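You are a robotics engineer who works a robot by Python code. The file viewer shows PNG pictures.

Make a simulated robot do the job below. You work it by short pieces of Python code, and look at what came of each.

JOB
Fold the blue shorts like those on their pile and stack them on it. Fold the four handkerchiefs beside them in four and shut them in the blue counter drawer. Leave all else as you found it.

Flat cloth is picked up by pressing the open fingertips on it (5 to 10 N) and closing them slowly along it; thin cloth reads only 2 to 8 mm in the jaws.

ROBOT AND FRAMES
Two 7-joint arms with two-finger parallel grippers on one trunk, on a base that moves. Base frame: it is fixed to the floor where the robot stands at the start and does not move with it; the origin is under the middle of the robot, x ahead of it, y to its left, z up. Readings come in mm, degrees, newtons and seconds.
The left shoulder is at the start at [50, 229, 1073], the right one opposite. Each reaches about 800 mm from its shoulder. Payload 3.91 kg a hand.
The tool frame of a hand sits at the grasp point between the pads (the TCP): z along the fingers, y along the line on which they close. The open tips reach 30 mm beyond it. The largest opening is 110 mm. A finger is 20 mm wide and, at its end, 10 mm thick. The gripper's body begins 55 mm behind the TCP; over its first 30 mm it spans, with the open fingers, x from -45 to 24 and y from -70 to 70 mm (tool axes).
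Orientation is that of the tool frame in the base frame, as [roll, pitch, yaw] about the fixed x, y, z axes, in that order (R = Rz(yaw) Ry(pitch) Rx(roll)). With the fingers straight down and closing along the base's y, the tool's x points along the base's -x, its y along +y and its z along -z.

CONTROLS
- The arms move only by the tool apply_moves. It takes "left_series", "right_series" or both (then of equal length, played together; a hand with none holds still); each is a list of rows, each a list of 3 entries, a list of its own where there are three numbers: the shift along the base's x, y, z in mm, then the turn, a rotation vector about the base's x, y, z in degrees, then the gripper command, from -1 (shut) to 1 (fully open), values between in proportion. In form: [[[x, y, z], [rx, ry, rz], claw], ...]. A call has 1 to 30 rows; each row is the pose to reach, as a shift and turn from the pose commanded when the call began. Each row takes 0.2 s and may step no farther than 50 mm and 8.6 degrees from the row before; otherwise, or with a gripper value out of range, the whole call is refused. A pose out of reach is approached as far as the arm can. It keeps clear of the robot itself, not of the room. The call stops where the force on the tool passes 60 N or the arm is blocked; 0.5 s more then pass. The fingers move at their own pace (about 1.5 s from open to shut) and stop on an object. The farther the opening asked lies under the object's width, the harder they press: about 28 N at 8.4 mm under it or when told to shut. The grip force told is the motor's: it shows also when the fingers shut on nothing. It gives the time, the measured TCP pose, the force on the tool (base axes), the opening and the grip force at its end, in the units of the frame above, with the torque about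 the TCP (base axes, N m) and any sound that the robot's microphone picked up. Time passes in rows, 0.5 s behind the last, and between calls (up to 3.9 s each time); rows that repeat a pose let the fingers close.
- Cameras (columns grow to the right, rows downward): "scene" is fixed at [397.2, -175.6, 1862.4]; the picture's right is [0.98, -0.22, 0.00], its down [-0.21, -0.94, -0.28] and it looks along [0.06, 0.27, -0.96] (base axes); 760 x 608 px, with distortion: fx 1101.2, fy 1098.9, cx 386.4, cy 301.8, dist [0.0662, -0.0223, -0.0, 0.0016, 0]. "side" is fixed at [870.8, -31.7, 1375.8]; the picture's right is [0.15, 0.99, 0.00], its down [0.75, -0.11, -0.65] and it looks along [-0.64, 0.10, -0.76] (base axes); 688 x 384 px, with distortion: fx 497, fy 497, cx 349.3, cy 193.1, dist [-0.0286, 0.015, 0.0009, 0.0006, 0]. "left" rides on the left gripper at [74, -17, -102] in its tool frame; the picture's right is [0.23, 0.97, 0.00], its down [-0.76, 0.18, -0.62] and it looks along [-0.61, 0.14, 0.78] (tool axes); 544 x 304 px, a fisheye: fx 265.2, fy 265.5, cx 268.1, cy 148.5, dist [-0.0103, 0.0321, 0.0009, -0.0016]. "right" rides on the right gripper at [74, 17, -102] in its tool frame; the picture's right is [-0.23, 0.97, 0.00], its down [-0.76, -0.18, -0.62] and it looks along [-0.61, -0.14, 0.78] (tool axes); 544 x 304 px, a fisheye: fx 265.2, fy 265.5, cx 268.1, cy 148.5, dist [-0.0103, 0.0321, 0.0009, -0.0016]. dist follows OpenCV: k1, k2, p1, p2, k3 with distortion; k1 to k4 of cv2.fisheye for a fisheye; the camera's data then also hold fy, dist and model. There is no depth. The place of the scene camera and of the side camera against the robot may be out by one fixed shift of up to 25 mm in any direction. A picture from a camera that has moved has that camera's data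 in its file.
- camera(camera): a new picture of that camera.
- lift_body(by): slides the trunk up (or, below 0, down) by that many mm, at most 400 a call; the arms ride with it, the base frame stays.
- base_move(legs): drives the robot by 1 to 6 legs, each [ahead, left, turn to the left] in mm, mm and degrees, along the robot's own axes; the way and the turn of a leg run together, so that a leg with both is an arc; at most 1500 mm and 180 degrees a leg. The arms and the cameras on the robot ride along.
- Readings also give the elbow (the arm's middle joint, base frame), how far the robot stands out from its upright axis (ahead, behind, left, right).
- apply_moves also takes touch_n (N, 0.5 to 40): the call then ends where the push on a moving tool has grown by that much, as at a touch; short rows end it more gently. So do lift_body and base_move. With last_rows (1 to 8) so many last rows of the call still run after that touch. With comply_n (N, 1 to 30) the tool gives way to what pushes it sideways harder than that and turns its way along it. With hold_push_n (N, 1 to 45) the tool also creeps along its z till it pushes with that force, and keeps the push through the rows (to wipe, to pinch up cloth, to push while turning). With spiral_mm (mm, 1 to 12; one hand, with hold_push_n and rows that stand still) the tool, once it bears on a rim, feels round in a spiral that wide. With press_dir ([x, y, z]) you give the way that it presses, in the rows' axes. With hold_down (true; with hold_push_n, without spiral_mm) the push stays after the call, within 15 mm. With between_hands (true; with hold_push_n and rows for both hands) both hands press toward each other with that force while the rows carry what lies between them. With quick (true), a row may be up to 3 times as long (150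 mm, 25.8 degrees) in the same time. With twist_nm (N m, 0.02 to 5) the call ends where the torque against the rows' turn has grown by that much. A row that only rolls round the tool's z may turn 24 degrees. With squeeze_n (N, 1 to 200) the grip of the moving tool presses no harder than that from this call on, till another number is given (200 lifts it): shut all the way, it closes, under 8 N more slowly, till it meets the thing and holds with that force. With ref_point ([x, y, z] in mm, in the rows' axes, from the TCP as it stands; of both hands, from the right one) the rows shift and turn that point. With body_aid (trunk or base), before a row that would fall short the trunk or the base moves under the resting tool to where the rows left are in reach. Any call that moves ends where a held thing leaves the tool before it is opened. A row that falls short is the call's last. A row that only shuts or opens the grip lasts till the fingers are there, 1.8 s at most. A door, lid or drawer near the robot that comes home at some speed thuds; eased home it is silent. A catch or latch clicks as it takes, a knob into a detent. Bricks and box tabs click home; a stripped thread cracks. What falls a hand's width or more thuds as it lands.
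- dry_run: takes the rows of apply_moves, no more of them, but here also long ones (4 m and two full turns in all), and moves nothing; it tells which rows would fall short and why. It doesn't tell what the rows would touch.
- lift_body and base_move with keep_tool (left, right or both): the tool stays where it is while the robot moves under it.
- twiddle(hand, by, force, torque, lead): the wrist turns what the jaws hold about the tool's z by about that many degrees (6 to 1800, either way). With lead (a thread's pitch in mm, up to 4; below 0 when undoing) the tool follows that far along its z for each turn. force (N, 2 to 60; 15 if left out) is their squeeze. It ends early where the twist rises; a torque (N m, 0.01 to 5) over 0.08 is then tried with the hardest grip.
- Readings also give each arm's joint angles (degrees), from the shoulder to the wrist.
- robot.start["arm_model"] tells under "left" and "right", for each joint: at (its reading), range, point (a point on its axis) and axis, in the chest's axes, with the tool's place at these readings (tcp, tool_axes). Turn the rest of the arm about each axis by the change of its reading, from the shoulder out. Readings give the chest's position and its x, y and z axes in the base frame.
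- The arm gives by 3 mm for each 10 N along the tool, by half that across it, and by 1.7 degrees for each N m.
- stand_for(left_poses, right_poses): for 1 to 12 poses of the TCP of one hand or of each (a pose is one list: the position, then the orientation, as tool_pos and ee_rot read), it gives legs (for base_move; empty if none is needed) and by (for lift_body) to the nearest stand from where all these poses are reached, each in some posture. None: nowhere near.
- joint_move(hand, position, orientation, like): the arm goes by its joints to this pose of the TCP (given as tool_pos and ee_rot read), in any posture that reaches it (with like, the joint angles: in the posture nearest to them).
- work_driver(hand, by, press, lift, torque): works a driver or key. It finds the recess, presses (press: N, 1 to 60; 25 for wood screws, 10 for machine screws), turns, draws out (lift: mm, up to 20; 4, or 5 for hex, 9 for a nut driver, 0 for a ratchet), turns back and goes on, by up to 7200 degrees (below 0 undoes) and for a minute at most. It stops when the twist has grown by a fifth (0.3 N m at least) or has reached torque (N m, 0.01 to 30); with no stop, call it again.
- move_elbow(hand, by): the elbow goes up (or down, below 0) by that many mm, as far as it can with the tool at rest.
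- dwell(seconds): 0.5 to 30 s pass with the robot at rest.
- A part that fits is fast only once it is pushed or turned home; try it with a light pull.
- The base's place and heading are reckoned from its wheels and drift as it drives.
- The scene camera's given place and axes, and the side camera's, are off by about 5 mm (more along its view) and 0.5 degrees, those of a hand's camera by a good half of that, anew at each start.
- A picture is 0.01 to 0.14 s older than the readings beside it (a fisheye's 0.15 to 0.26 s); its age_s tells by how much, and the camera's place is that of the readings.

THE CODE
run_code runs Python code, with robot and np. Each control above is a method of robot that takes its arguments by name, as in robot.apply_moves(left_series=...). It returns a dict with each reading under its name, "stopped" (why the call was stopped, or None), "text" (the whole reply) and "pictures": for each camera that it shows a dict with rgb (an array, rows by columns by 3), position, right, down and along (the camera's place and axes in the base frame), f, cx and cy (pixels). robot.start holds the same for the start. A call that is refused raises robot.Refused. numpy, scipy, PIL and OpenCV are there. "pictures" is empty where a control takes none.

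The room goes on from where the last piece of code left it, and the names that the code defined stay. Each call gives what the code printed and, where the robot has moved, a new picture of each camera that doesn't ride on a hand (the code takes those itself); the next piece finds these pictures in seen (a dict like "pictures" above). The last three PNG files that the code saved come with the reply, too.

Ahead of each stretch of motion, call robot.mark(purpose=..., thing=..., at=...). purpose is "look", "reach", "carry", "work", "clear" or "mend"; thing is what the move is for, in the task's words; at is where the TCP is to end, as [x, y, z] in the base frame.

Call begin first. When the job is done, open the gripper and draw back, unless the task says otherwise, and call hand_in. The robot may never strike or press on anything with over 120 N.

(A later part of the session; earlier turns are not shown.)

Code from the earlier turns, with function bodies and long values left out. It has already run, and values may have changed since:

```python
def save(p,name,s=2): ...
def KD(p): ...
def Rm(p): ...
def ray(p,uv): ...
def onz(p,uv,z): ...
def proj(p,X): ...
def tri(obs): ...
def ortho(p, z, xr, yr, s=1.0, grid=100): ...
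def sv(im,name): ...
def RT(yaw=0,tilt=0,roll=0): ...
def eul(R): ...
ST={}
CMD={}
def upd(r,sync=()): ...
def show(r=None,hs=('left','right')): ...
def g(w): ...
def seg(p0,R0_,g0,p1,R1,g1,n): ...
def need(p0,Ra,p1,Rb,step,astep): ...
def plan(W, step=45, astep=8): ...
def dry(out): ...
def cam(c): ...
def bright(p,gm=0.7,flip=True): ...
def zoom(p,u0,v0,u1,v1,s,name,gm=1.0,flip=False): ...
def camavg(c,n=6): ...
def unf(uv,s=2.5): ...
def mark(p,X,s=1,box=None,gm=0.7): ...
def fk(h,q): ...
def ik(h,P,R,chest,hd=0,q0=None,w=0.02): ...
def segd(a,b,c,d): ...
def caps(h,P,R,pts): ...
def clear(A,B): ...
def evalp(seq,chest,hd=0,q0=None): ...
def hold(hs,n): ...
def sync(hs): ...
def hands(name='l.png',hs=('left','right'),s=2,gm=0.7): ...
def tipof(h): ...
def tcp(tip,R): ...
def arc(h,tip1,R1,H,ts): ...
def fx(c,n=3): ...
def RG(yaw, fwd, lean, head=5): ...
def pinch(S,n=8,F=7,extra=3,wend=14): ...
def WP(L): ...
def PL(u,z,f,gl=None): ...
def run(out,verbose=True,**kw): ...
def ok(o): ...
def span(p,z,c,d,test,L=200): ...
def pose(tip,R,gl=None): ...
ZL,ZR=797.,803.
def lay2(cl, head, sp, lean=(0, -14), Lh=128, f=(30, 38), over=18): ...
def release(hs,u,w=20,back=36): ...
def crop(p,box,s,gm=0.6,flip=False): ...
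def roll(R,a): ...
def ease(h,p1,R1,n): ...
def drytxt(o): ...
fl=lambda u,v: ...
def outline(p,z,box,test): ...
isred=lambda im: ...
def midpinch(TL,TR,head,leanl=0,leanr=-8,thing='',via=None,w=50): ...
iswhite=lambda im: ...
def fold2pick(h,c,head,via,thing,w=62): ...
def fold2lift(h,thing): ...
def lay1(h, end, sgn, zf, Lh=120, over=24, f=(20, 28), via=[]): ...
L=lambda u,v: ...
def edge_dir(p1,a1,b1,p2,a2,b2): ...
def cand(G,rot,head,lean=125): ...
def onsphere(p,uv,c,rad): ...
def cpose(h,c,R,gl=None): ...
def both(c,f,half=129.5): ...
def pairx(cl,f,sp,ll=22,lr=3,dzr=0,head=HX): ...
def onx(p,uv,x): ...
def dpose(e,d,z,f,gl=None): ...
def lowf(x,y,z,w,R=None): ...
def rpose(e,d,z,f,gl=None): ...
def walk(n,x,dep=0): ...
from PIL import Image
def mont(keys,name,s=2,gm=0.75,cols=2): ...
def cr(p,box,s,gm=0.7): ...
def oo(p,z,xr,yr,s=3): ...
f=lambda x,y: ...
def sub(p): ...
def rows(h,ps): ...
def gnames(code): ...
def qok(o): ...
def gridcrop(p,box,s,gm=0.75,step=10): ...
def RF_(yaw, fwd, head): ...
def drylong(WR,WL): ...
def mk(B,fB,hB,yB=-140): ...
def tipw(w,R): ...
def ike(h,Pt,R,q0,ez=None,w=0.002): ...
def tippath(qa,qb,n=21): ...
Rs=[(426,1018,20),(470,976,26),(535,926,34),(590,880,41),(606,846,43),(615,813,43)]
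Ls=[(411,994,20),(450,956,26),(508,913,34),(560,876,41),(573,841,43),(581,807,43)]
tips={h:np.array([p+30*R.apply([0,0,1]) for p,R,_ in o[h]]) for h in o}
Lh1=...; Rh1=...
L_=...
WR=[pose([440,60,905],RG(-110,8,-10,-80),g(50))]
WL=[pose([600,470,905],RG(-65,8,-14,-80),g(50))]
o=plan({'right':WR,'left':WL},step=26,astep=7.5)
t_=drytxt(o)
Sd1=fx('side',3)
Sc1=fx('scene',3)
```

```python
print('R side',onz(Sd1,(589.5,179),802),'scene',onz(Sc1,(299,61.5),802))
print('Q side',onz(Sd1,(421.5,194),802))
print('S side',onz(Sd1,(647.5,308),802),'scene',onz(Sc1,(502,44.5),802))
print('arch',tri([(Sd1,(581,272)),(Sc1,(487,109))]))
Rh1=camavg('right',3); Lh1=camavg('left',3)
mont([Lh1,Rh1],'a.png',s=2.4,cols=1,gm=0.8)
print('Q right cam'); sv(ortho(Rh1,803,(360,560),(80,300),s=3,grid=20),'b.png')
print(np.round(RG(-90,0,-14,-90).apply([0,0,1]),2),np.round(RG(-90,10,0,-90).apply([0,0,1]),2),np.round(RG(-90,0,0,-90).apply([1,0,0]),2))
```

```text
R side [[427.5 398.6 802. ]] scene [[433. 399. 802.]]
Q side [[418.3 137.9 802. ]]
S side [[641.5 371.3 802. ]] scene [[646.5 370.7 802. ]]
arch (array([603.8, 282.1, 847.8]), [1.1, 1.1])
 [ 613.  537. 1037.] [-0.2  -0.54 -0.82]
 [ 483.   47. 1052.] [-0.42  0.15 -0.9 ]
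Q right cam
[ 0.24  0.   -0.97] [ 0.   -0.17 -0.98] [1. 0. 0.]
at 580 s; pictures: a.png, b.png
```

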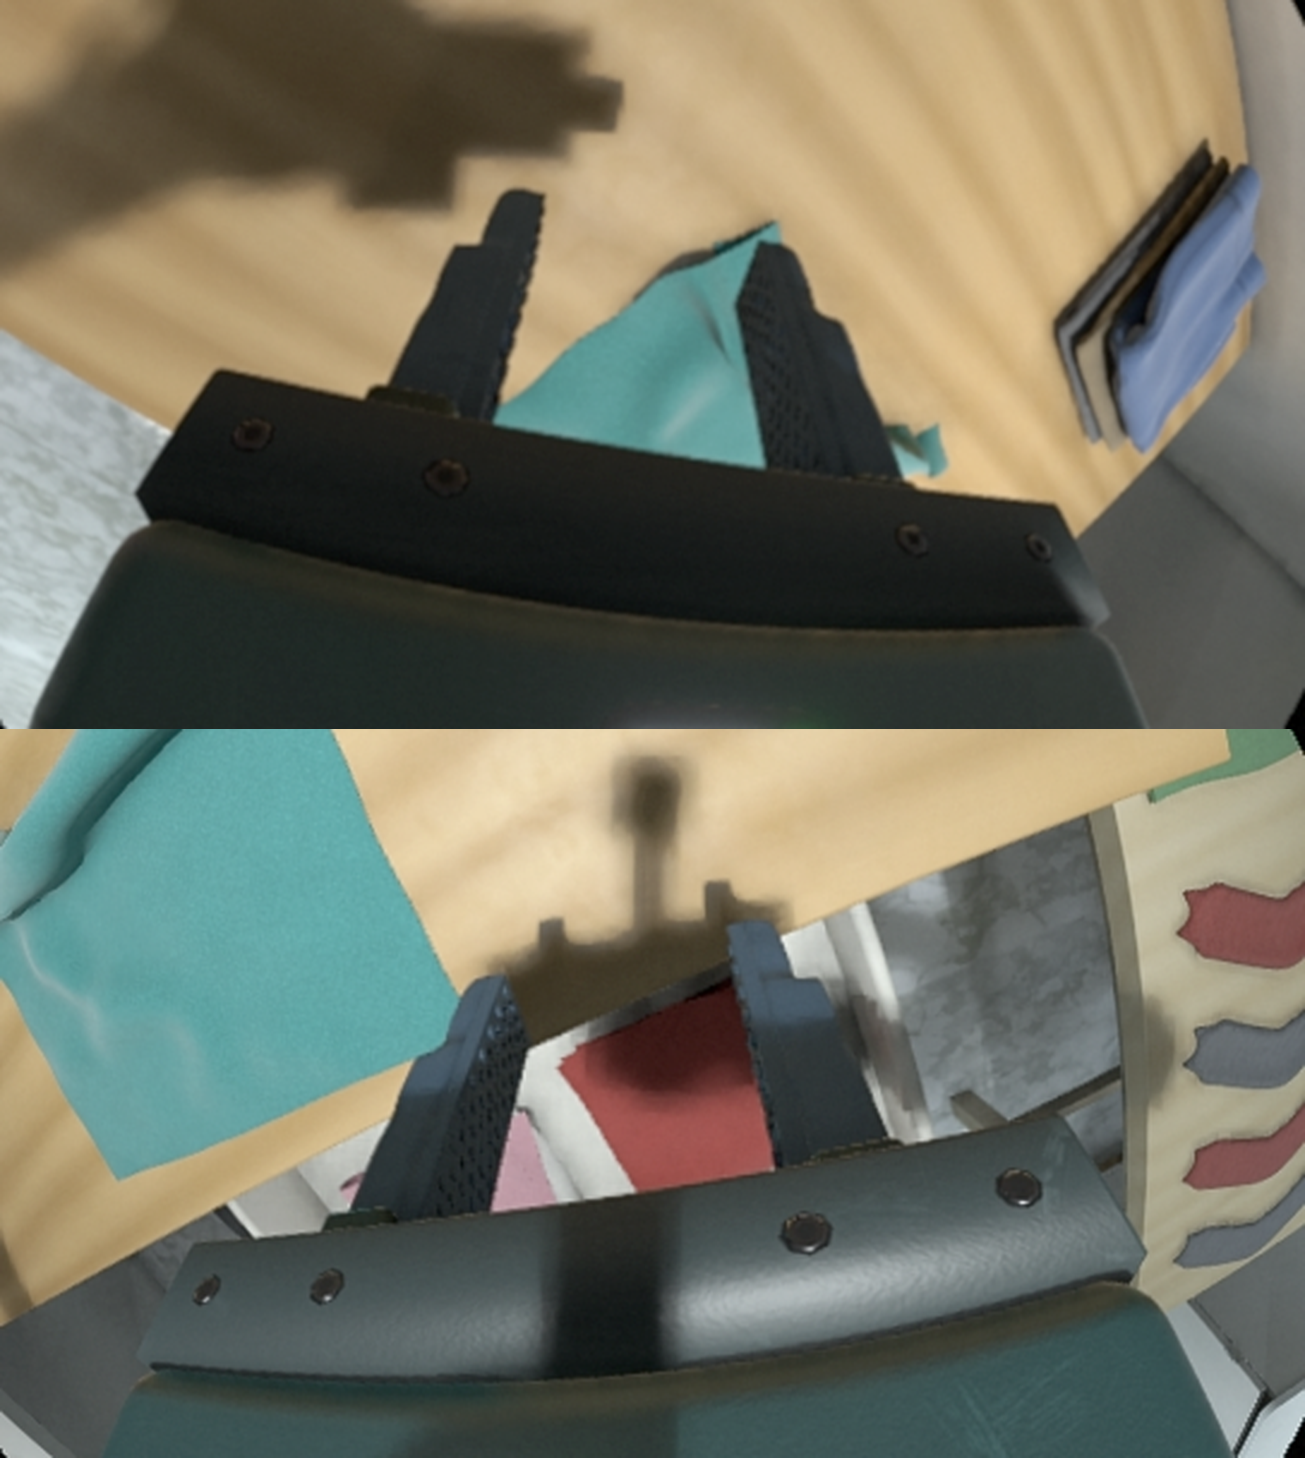

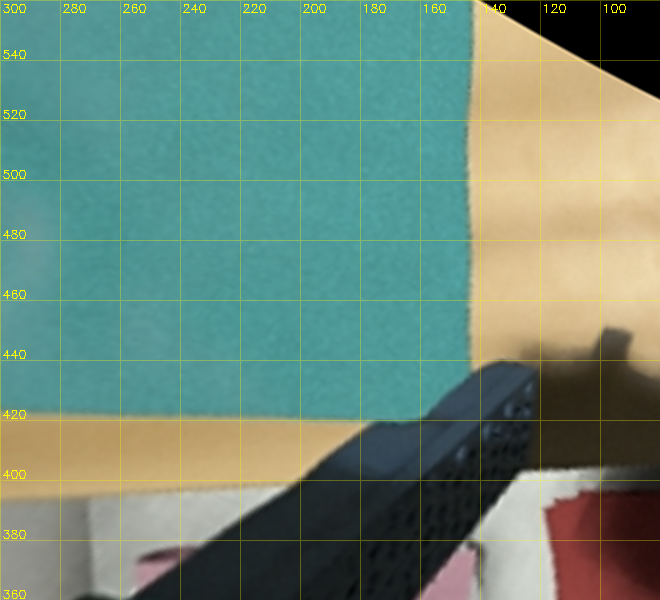

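```python
def HP(x,y,z0,lean,gap,w,head=-90): return pose([x,y,z0+10*abs(np.sin(np.radians(lean)))+gap],RG(-90,0,lean,head),g(w))
WR=[HP(432,200,ZR,-25,55,50),HP(442,270,ZR,-32,22,50),HP(442,270,ZR,-32,4,50)]
WL=[HP(575,380,ZL,-10,75,64),HP(552,275,ZL,-8,40,70),HP(552,275,ZL,-8,5.5,70)]
oa=plan({'right':WR,'left':WL},step=28,astep=7)
print(drytxt(oa))
seq=[{h:(oa[h][i][0],oa[h][i][1]) for h in oa} for i in range(2,len(oa['right']),2)]+[{h:(oa[h][-1][0],oa[h][-1][1]) for h in oa}]
SW=[HP(600,275,ZL,-15,5.5,70),HP(640,275,ZL,-22,5.5,66),HP(674,275,ZL,-28,5.5,50)]
seq+=[{'right':oa['right'][-1][:2],'left':w_[:2]} for w_ in SW]
evalp(seq,np.array(ST['chest position']),0,{h:np.array(ST[h+'_joint angles']) for h in ('left','right')})
ob=plan({'right':WR+[WR[-1]]*3,'left':WL+SW},step=40,astep=8); print(drytxt(ob))
```

```text
every row is in reach
r e=   0 q=[  89   31  -97  108 -111   83   85] elb=[ 284 -144 1128] l e=   0 q=[  99   28 -114   66  101  -64 -126] elb=[ 288  585 1170]  clear 191
r e=   0 q=[  87   24  -99  108 -118   81   89] elb=[ 298 -112 1118] l e=   0 q=[  98   24 -114   65  100  -66 -134] elb=[ 297  563 1168]  clear 137
r e=   0 q=[  86   18 -100  105 -124   80   93] elb=[ 308  -80 1107] l e=   0 q=[  97   19 -114   65   99  -67 -136] elb=[ 306  538 1163]  clear 99
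r e=   0 q=[  84   13 -102  102 -128   80   96] elb=[ 313  -52 1097] l e=   0 q=[  96   13 -114   63   99  -66 -132] elb=[ 313  510 1155]  clear 57
r e=   0 q=[  82    7 -103   97 -132   80   98] elb=[ 315  -22 1087] l e=   0 q=[  94    7 -114   59   99  -67 -129] elb=[ 318  477 1145]  clear 20
r e=   0 q=[  80    7 -104   96 -134   79   99] elb=[ 313  -20 1077] l e=   0 q=[  90    6 -115   57   98  -64 -129] elb=[ 318  471 1125]  clear 18
r e=   0 q=[  80    7 -104   96 -134   79   99] elb=[ 313  -20 1077] l e=   0 q=[  90    6 -115   57   98  -64 -129] elb=[ 318  471 1125]  clear 18
r e=   0 q=[  80    7 -104   96 -134   79   99] elb=[ 313  -20 1077] l e=   0 q=[  88    2 -116   46   96  -59 -133] elb=[ 318  449 1114]  clear 32
r e=   0 q=[  80    7 -104   96 -134   79   99] elb=[ 313  -20 1077] l e=   0 q=[  86   -2 -116   37   93  -54 -136] elb=[ 316  429 1101]  clear 32
r e=   0 q=[  80    7 -104   96 -134   79   99] elb=[ 313  -20 1077] l e=   0 q=[  82   -7 -116   23   93  -49 -142] elb=[ 309  399 1082]  clear 23
every row is in reach
at 580 s; pictures: scene, side
```

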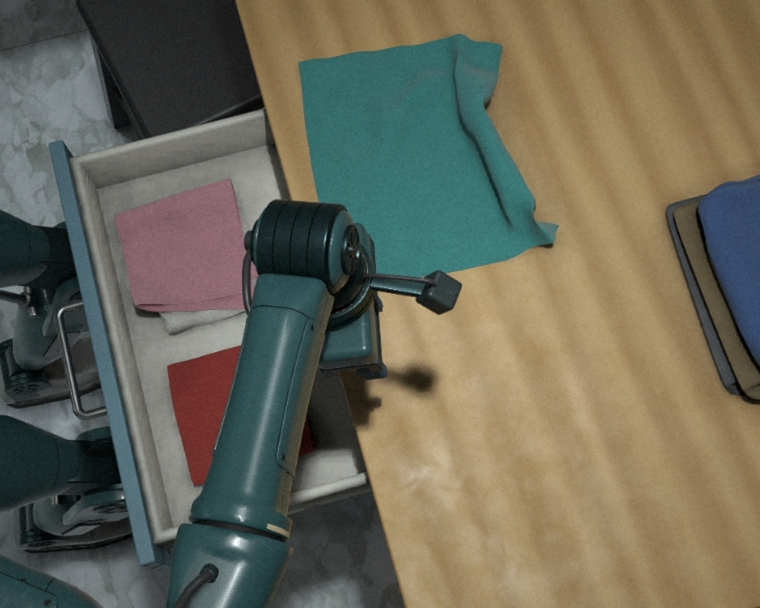

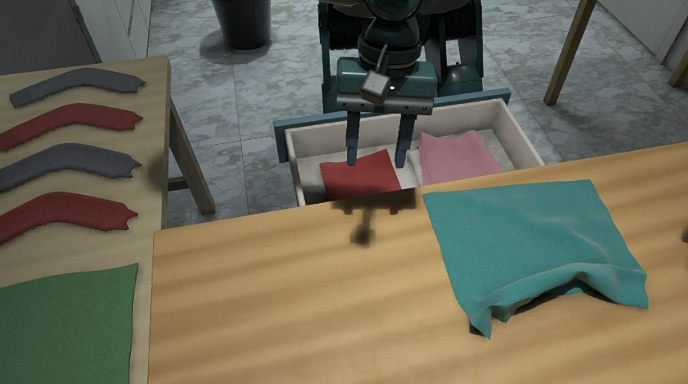

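```python
WR=[HP(432,200,ZR,-25,55,50),HP(442,270,ZR,-32,22,50),HP(442,270,ZR,-32,3,50)]
WL=[HP(580,380,ZL,-8,80,64),HP(558,275,ZL,-3,50,70),HP(558,275,ZL,-3,6,70)]
oa=plan({'right':WR,'left':WL},step=28,astep=7); assert ok(oa)
robot.mark(purpose='reach',thing='fourth handkerchief (teal), smooth its pleat',at=[556,275,833])
r=run(oa)
r=run(hold(('right',),3),hold_push_n=4,press_dir=[0,0,-1],hold_down=True); sync(('right',))
SW=[HP(600,275,ZL,-13,5.5,70),HP(640,275,ZL,-22,5.5,66),HP(674,275,ZL,-28,5.5,52)]
ob=plan({'left':SW},step=12,astep=4); assert ok(ob)
robot.mark(purpose='work',thing='fourth handkerchief (teal), smooth its pleat',at=[660,275,834])
r=run(ob); print(r['right_force'])
Sd1=fx('side',3); Sc1=fx('scene',3); Lh1=camavg('left',2); Rh1=camavg('right',2)
sv(ortho(Sc1,802,(360,720),(80,460),s=2.6,grid=50),'a.png')
Image.fromarray(gridcrop(Sd1,(380,130,688,384),4)).save('b.png')
mont([Lh1,Rh1],'c.png',s=2.4,cols=1,gm=0.8)
```

```text
right pos [426.4, 270.0, 836.1] rot [179.7, -31.7, 0.7] F [-0.7, -0.5, -0.6] w 50.1 gf 0.0 elb [313.1, -19.8, 1078.1]
left pos [555.1, 274.4, 830.7] rot [-179.9, -3.1, -0.1] F [-0.2, -0.3, 0.0] w 71.1 gf 0.1 elb [318.0, 449.0, 1111.0]
  > left joints allow a turn about the tool's z of: [30.0, -310.0]
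  > right joints allow a turn about the tool's z of: [100.0, -290.0]
  > stops so far: 1
right pos [426.3, 270.0, 833.9] rot [179.9, -31.9, 0.6] F [-1.2, -2.0, 5.9] w 50.1 gf 0.0 elb [313.1, -20.1, 1076.2]
  > right joints allow a turn about the tool's z of: [100.0, -290.0]
  > stops so far: 1
left pos [659.0, 273.8, 831.2] rot [179.9, -27.9, -0.1] F [-0.8, -0.9, 0.0] w 52.1 gf 0.0 elb [308.9, 399.0, 1080.9]
  > left joints allow a turn about the tool's z of: [30.0, -310.0]
  > stops so far: 1
[-0.8, -1.6, 3.7]
 [676. 290. 956.] [-0.17 -0.14 -0.97]
 [435. 254. 961.] [-0.1   0.14 -0.98]
at 586 s; pictures: scene, side, a.png, b.png, c.png
```

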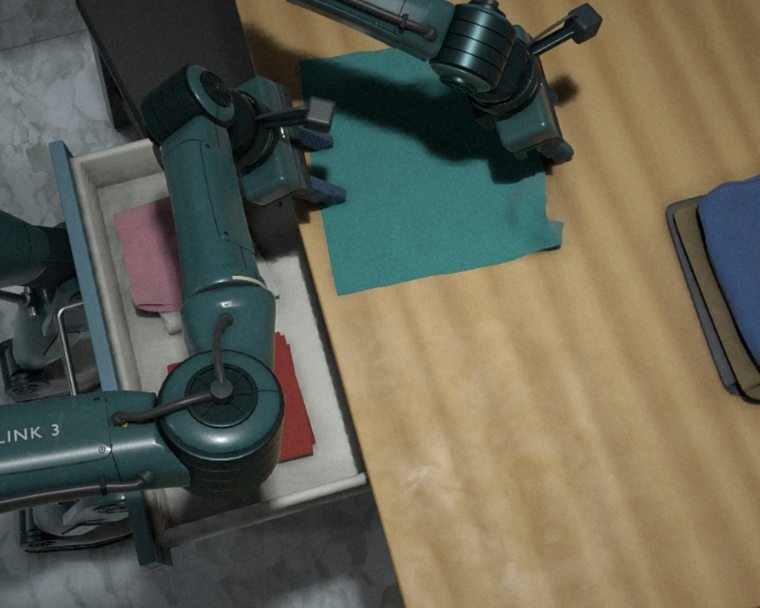

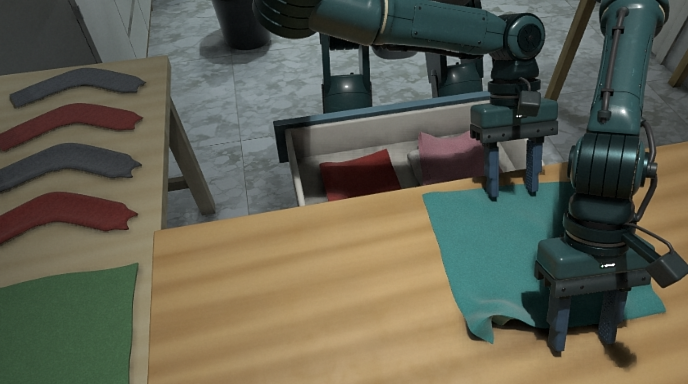

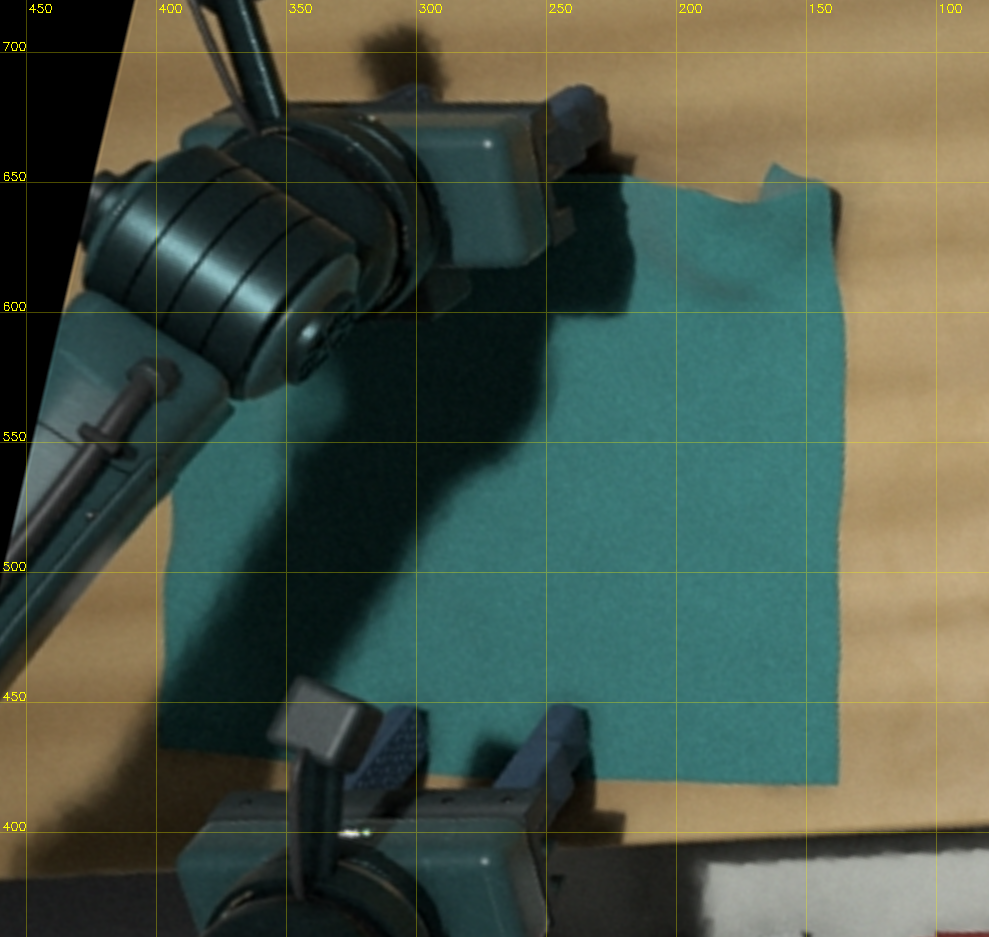

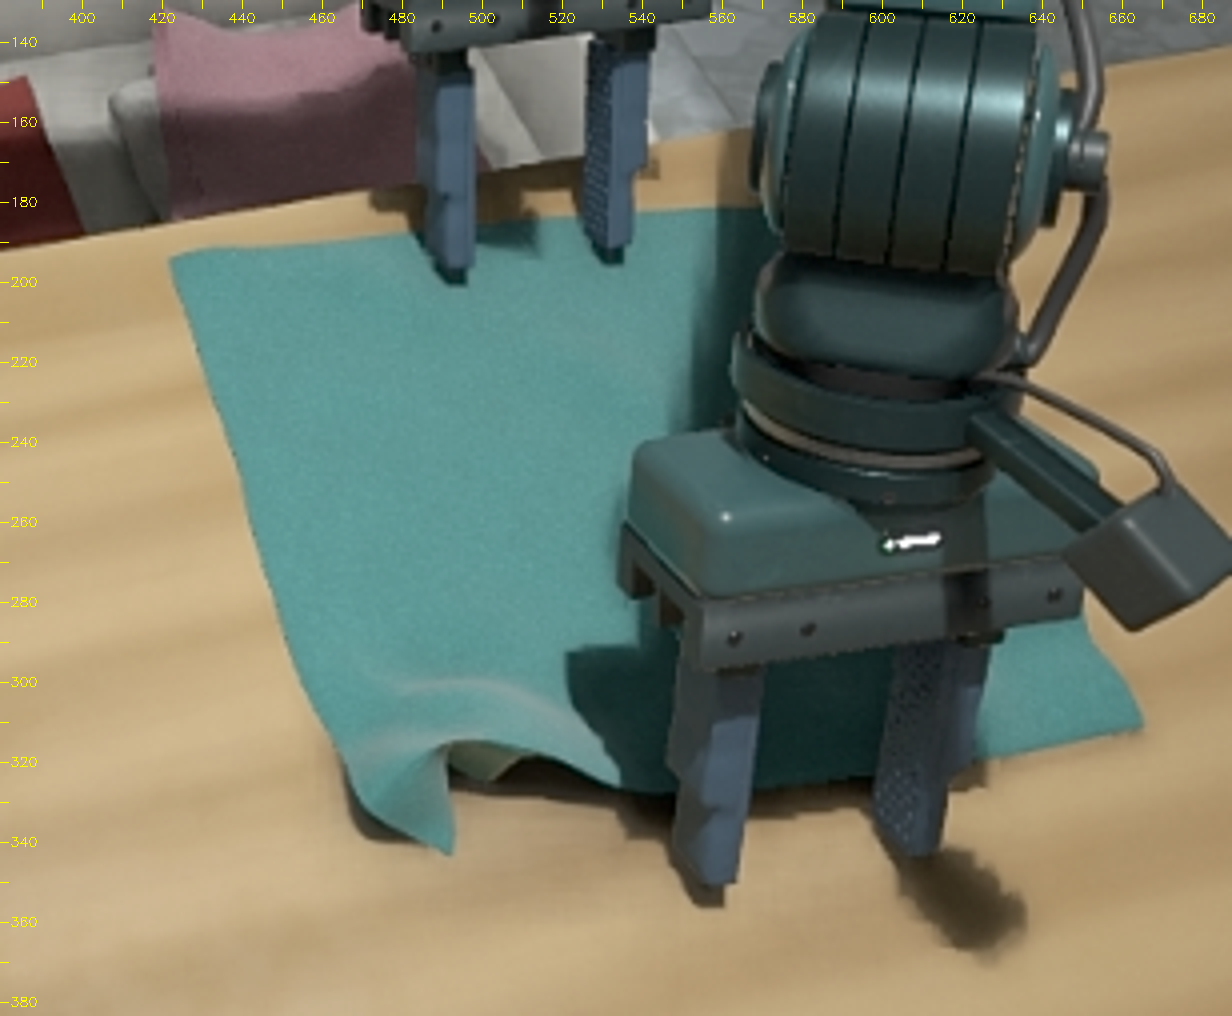

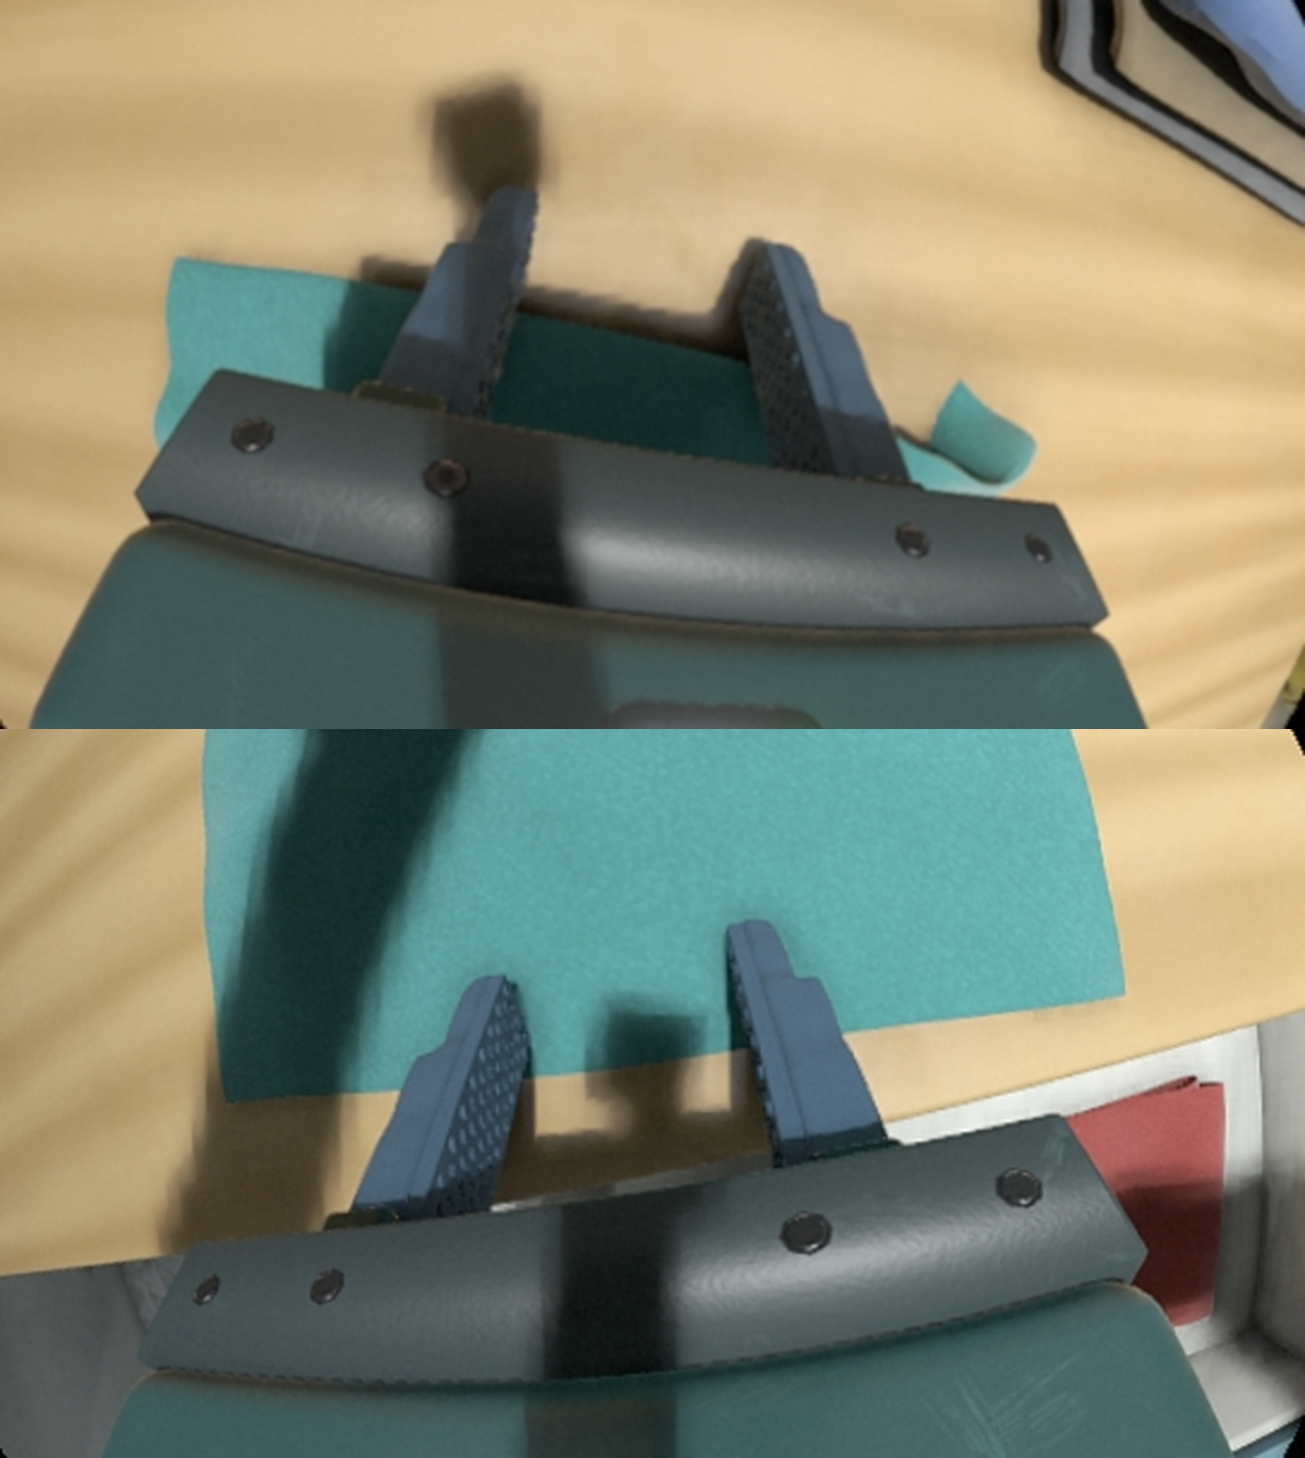

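```python
sync(('right',)); tR=tipof('right'); print(tR)
o=plan({'right':[pose([tR[0]-31,tR[1],tR[2]-1.8],RG(-90,0,-20,-90),g(50))]},step=5,astep=2); assert ok(o)
robot.mark(purpose='work',thing='fourth handkerchief (teal), draw out its tucked edge',at=[401,270,835])
r=run(o,hold_push_n=4,press_dir=[0,0,-1]); sync(('right',))
Sd1=fx('side',3); Sc1=fx('scene',3); Lh1=camavg('left',2); Rh1=camavg('right',2)
sv(ortho(Sc1,802,(360,720),(80,460),s=2.6,grid=50),'a.png')
Image.fromarray(gridcrop(Sd1,(380,130,688,384),4)).save('b.png')
mont([Lh1,Rh1],'c.png',s=2.4,cols=1,gm=0.8)
```

```text
[442.31757793 270.34       807.34855712]
right pos [401.6, 270.6, 834.4] rot [-179.8, -20.2, 0.7] F [0.7, -0.1, 2.9] w 50.1 gf 0.1 elb [312.1, -23.9, 1075.1]
  > right joints allow a turn about the tool's z of: [110.0, -270.0]
  > stops so far: 1
 [676. 291. 956.] [-0.17 -0.14 -0.97]
 [435. 254. 957.] [-0.3   0.14 -0.94]
at 588 s; pictures: scene, side, a.png, b.png, c.png
```

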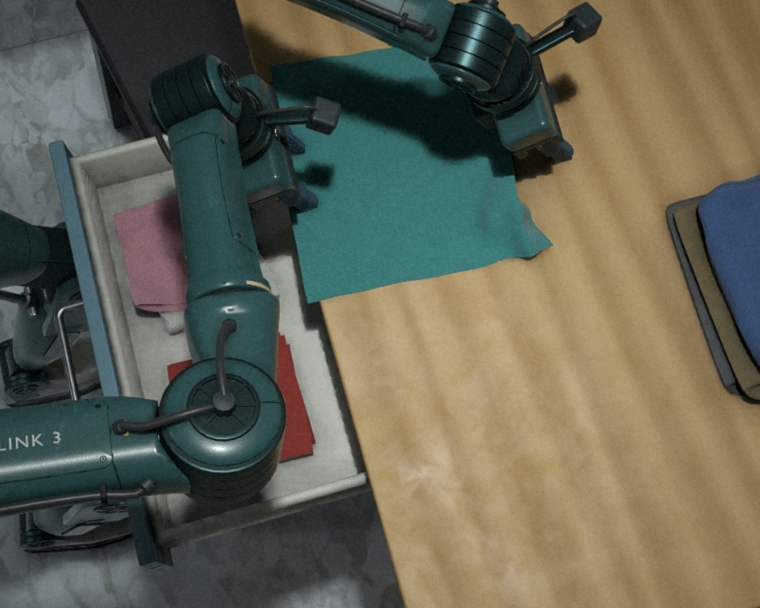

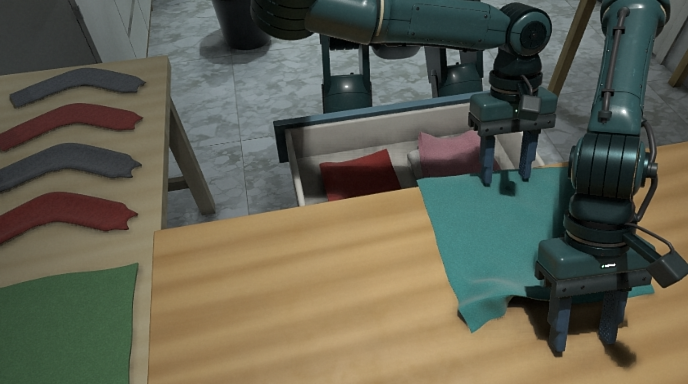

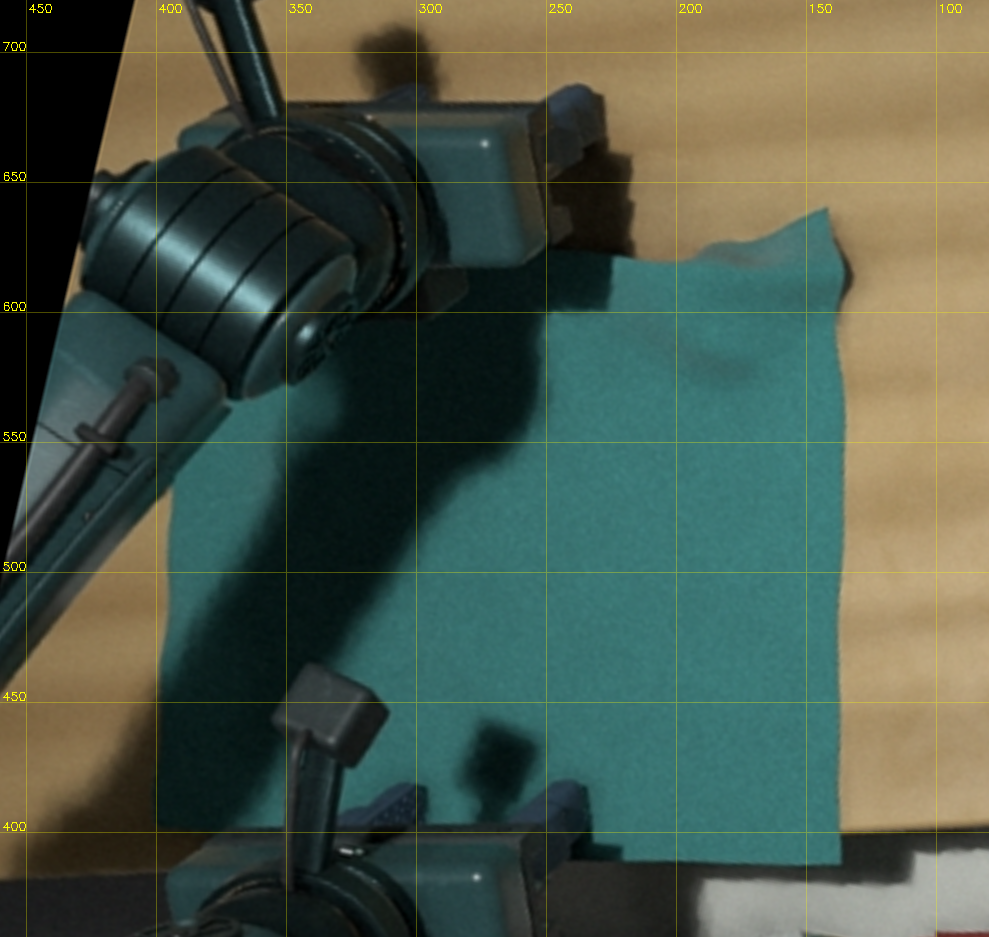

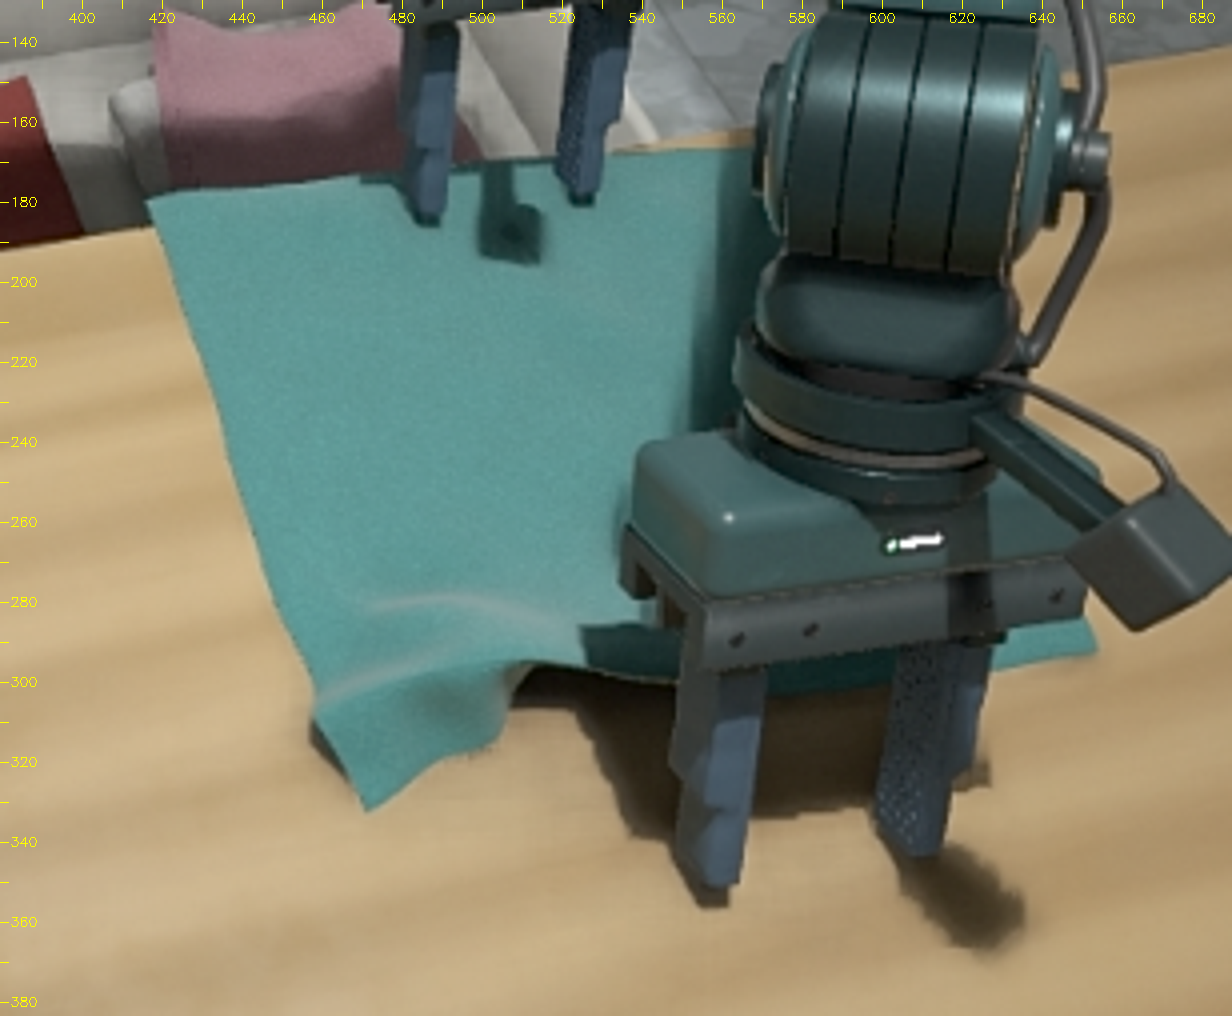

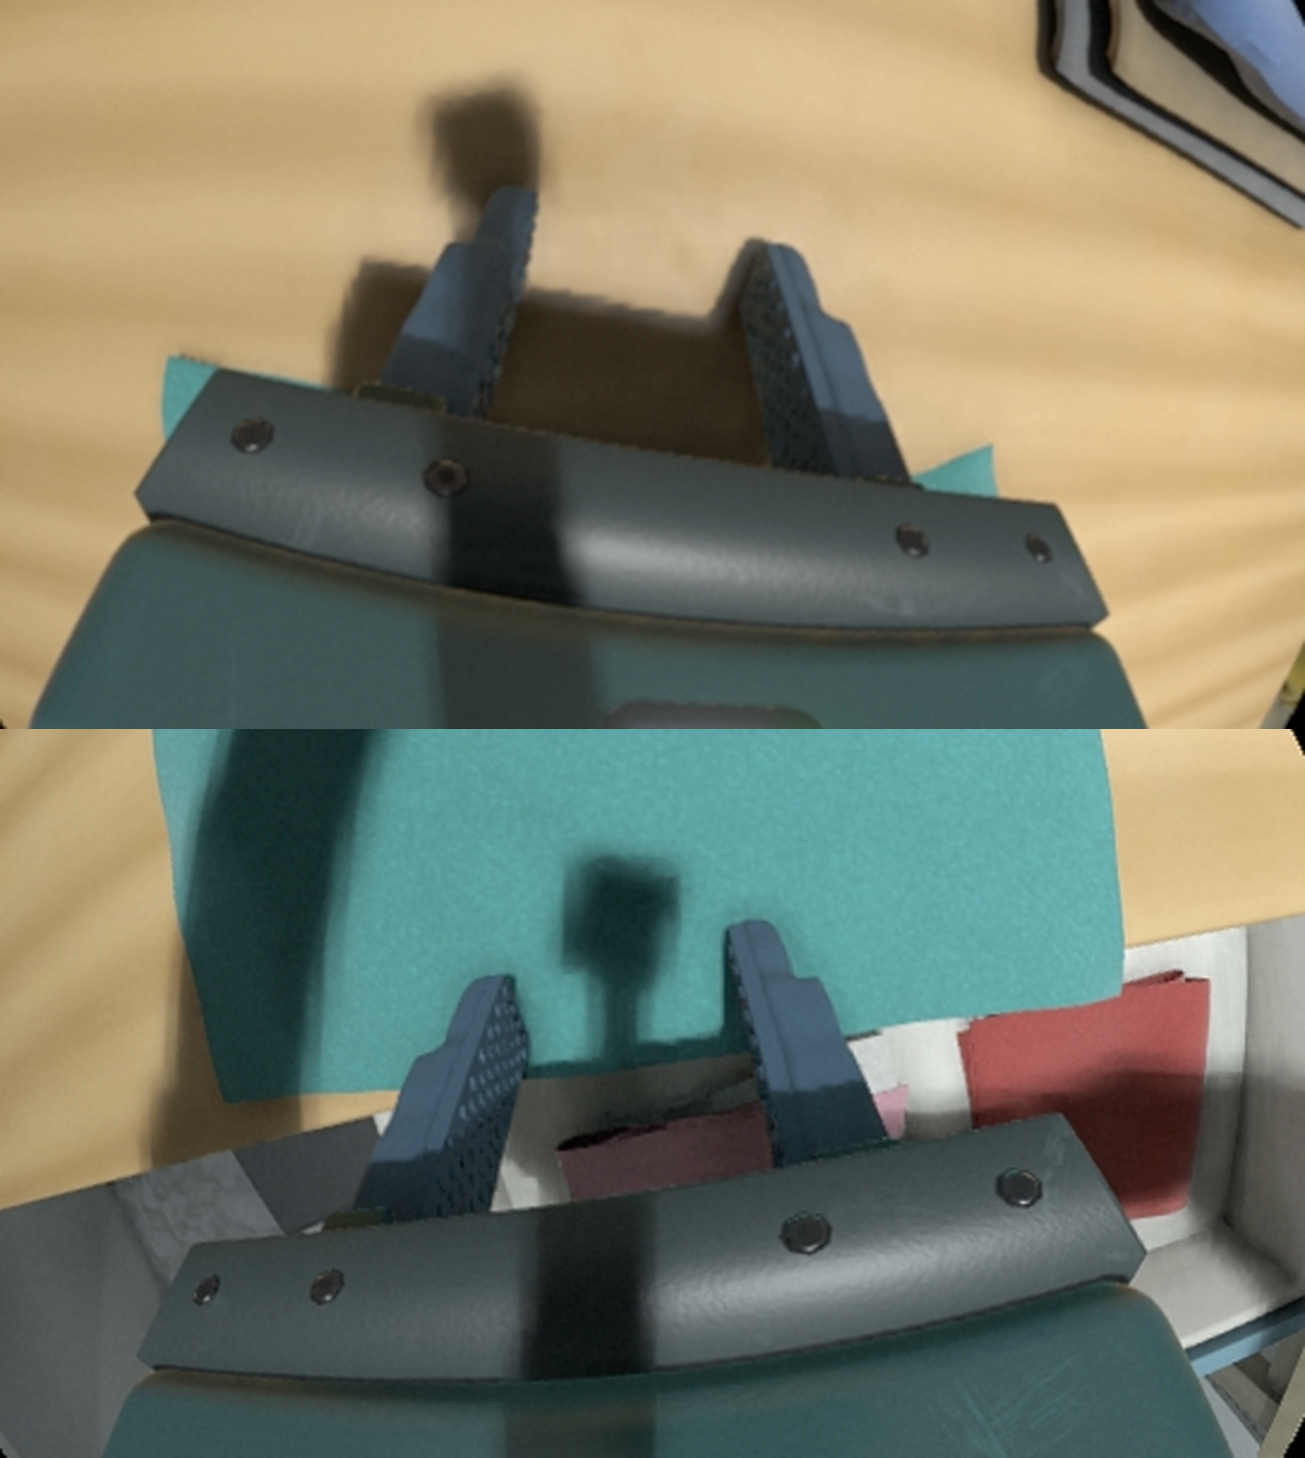

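```python
print('Q',onz(Sc1,(307.5,303),802),onz(Sd1,(416,179.5),802))
print('R',onz(Sc1,(270,67.5),802))
print('P',onz(Sc1,(553,245),802),onz(Sd1,(471,332),802))
print('S app',onz(Sd1,(654,292.5),802),onz(Lh1,(166/2.4,356/2.4),799))
W_=lay2(np.array([500.,280.]),-84.6,228.5,lean=(-14,-18),Lh=126,over=28,f=(26,36))
for h in W_:
    for p,R,gg in W_[h]: print(h,np.round(p+30*R.apply([0,0,1]),1),np.round(R.apply([0,0,1]),2),gg)
for h in ('left','right'):
    pass
L_=release(('left','right'),np.array([0,-1.,0]),w=14,back=27)
print(type(L_)); 
for p,R,gg in L_['left']: print(np.round(p-CMD['left'][0],1),round((gg+1)*55,1))
```

```text
Q [[387.9 136.8 802. ]] [[389.1 136.6 802. ]]
R [[401.8 398.9 802. ]]
P [[640.7 141.8 802. ]] [[638.2 144.  802. ]]
S app [[622.7 391.1 802. ]] [[624.5 401.6 799. ]]
Traceback (most recent call last):
  File "code218", line 8, in <module>
    for p,R,gg in W_[h]: print(h,np.round(p+30*R.apply([0,0,1]),1),np.round(R.apply([0,0,1]),2),gg)
                  ~~^^^
TypeError: tuple indices must be integers or slices, not dict
at 588 s; pictures: none, as the robot has not moved
```

```python
print(len(W_),[type(x_) for x_ in W_])
for h in W_[0]:
    for p,R,gg in W_[0][h]: print(h,np.round(p+30*R.apply([0,0,1]),1),np.round(R.apply([0,0,1]),2),gg)
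print(W_[1:])
L_=release(('left','right'),np.array([0,-1.,0]),w=14,back=27)
for p,R,gg in L_['left']: print(np.round(p-CMD['left'][0],1),round((gg+1)*55,1))
```

```text
2 [<class 'dict'>, <class 'numpy.ndarray'>]
left [515.1 120.7 948. ] [ 0.28 -0.4  -0.87] None
left [513.9 132.7 917. ] [ 0.28 -0.4  -0.87] None
left [509.7 177.1 887.7] [ 0.28 -0.4  -0.87] None
left [505.3 223.6 849.9] [ 0.29 -0.47 -0.83] None
left [501.8 261.2 818.4] [ 0.29 -0.55 -0.78] None
left [500. 280. 806.] [ 0.29 -0.55 -0.78] None
right [287.6  99.2 954. ] [ 0.35 -0.39 -0.85] None
right [286.4 111.2 923. ] [ 0.35 -0.39 -0.85] None
right [282.2 155.6 893.7] [ 0.35 -0.39 -0.85] None
right [277.9 202.  855.9] [ 0.35 -0.46 -0.82] None
right [274.3 239.7 824.4] [ 0.36 -0.53 -0.77] None
right [272.5 258.5 812. ] [ 0.36 -0.53 -0.77] None
(array([ 0.09410831, -0.99556196,  0.        ]),)
[ 0.  -2.8  0. ] 14.0
[ 0.  -5.5  0. ] 14.0
[ 0.  -5.5  0. ] 14.0
[0.  3.5 5. ] 14.0
[ 0.  12.5 10. ] 14.0
[ 0.  21.5 15. ] 14.0
at 588 s; pictures: none, as the robot has not moved
```

```python
sync(('right',))
hd=-2.9; tR=tipof('right')
WR=[pose(tR+[0,0,22],CMD['right'][1],g(50)),HP(455,205,ZR,-19,42,50,-50),HP(519,157,ZR,-18,25,50,hd),HP(519,157,ZR,-18,4,50,hd)]
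WL=[HP(668,284,ZL,-26,30,50),HP(610,350,ZL,-18,45,50,-50),HP(529,392.5,ZL,-14,25,50,hd),HP(529,392.5,ZL,-14,4,50,hd)]
oa=plan({'right':WR,'left':WL},step=20,astep=7)
t_=drytxt(oa); print(t_,len(oa['right']))
seq=[{h:oa[h][i][:2] for h in oa} for i in range(1,len(oa['right']),3)]
evalp(seq,np.array(ST['chest position']),0,{h:np.array(ST[h+'_joint angles']) for h in ('left','right')})
```

```text
every row is in reach 17
r e=   0 q=[  82    8  -99   96 -119   81   93] elb=[ 314  -25 1086] l e=   0 q=[  87   -3 -116   31   94  -53 -140] elb=[ 315  422 1105]  clear 31
r e=   0 q=[  84   18  -99   99 -116   72   67] elb=[ 308  -77 1099] l e=   0 q=[  91    1 -120   42   93  -60 -115] elb=[ 318  446 1129]  clear 43
r e=   0 q=[  85   26  -97   98 -107   65   36] elb=[ 295 -118 1105] l e=   0 q=[  94    5 -121   47   96  -68  -96] elb=[ 318  464 1144]  clear 49
r e=   0 q=[ 83  27 -95  88 -97  63   2] elb=[ 290 -127 1095] l e=   0 q=[  96    8 -123   55   97  -71  -74] elb=[ 317  483 1152]  clear 48
r e=   0 q=[ 80  26 -91  75 -88  67 -33] elb=[ 292 -118 1083] l e=   0 q=[  97   12 -124   61  100  -74  -53] elb=[ 314  504 1158]  clear 70
r e=   0 q=[ 78  23 -90  68 -86  68 -45] elb=[ 294 -107 1070] l e=   0 q=[  95   13 -125   62  101  -72  -46] elb=[ 314  508 1146]  clear 81
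at 588 s; pictures: scene, side
```

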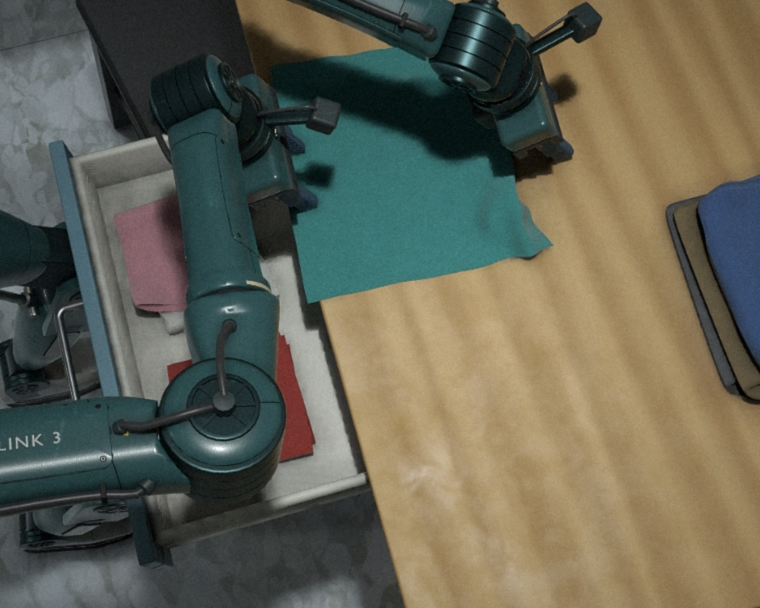

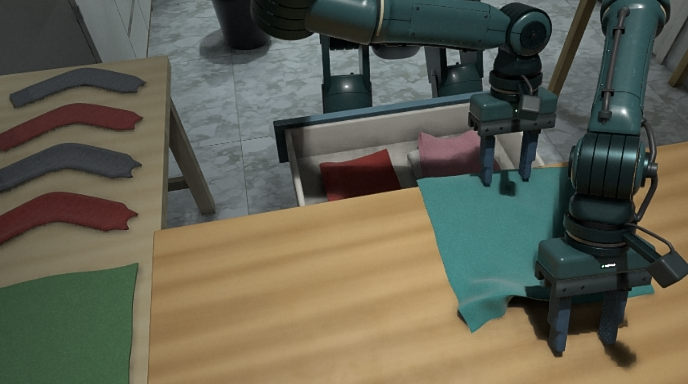

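```python
robot.mark(purpose='reach',thing='fourth handkerchief (teal), middles of its side edges',at=[529,385,833])
r=run(oa)
Sd1=fx('side',3); Sc1=fx('scene',3); Lh1=camavg('left',2); Rh1=camavg('right',2)
sv(ortho(Sc1,802,(360,720),(80,460),s=2.6,grid=50),'a.png')
Image.fromarray(gridcrop(Sd1,(380,130,688,384),4)).save('b.png')
A_=np.array(ortho(Lh1,798,(370,680),(250,430),s=3,grid=20)); B_=np.array(ortho(Rh1,803,(370,680),(100,280),s=3,grid=20))
Image.fromarray(np.hstack([A_,B_])).save('c.png')
```

```text
right pos [517.4, 147.4, 837.3] rot [-179.8, -18.0, 87.6] F [0.6, -0.4, -0.3] w 50.1 gf 0.0 elb [295.0, -107.2, 1076.0]
left pos [527.9, 385.0, 829.9] rot [-179.9, -14.1, 87.2] F [-0.3, -0.4, 0.2] w 49.0 gf 0.1 elb [314.1, 508.0, 1145.0]
  > left joints allow a turn about the tool's z of: [120.0, -220.0]
  > right joints allow a turn about the tool's z of: [220.0, -120.0]
  > stops so far: 1
at 592 s; pictures: scene, side, a.png, b.png, c.png
```

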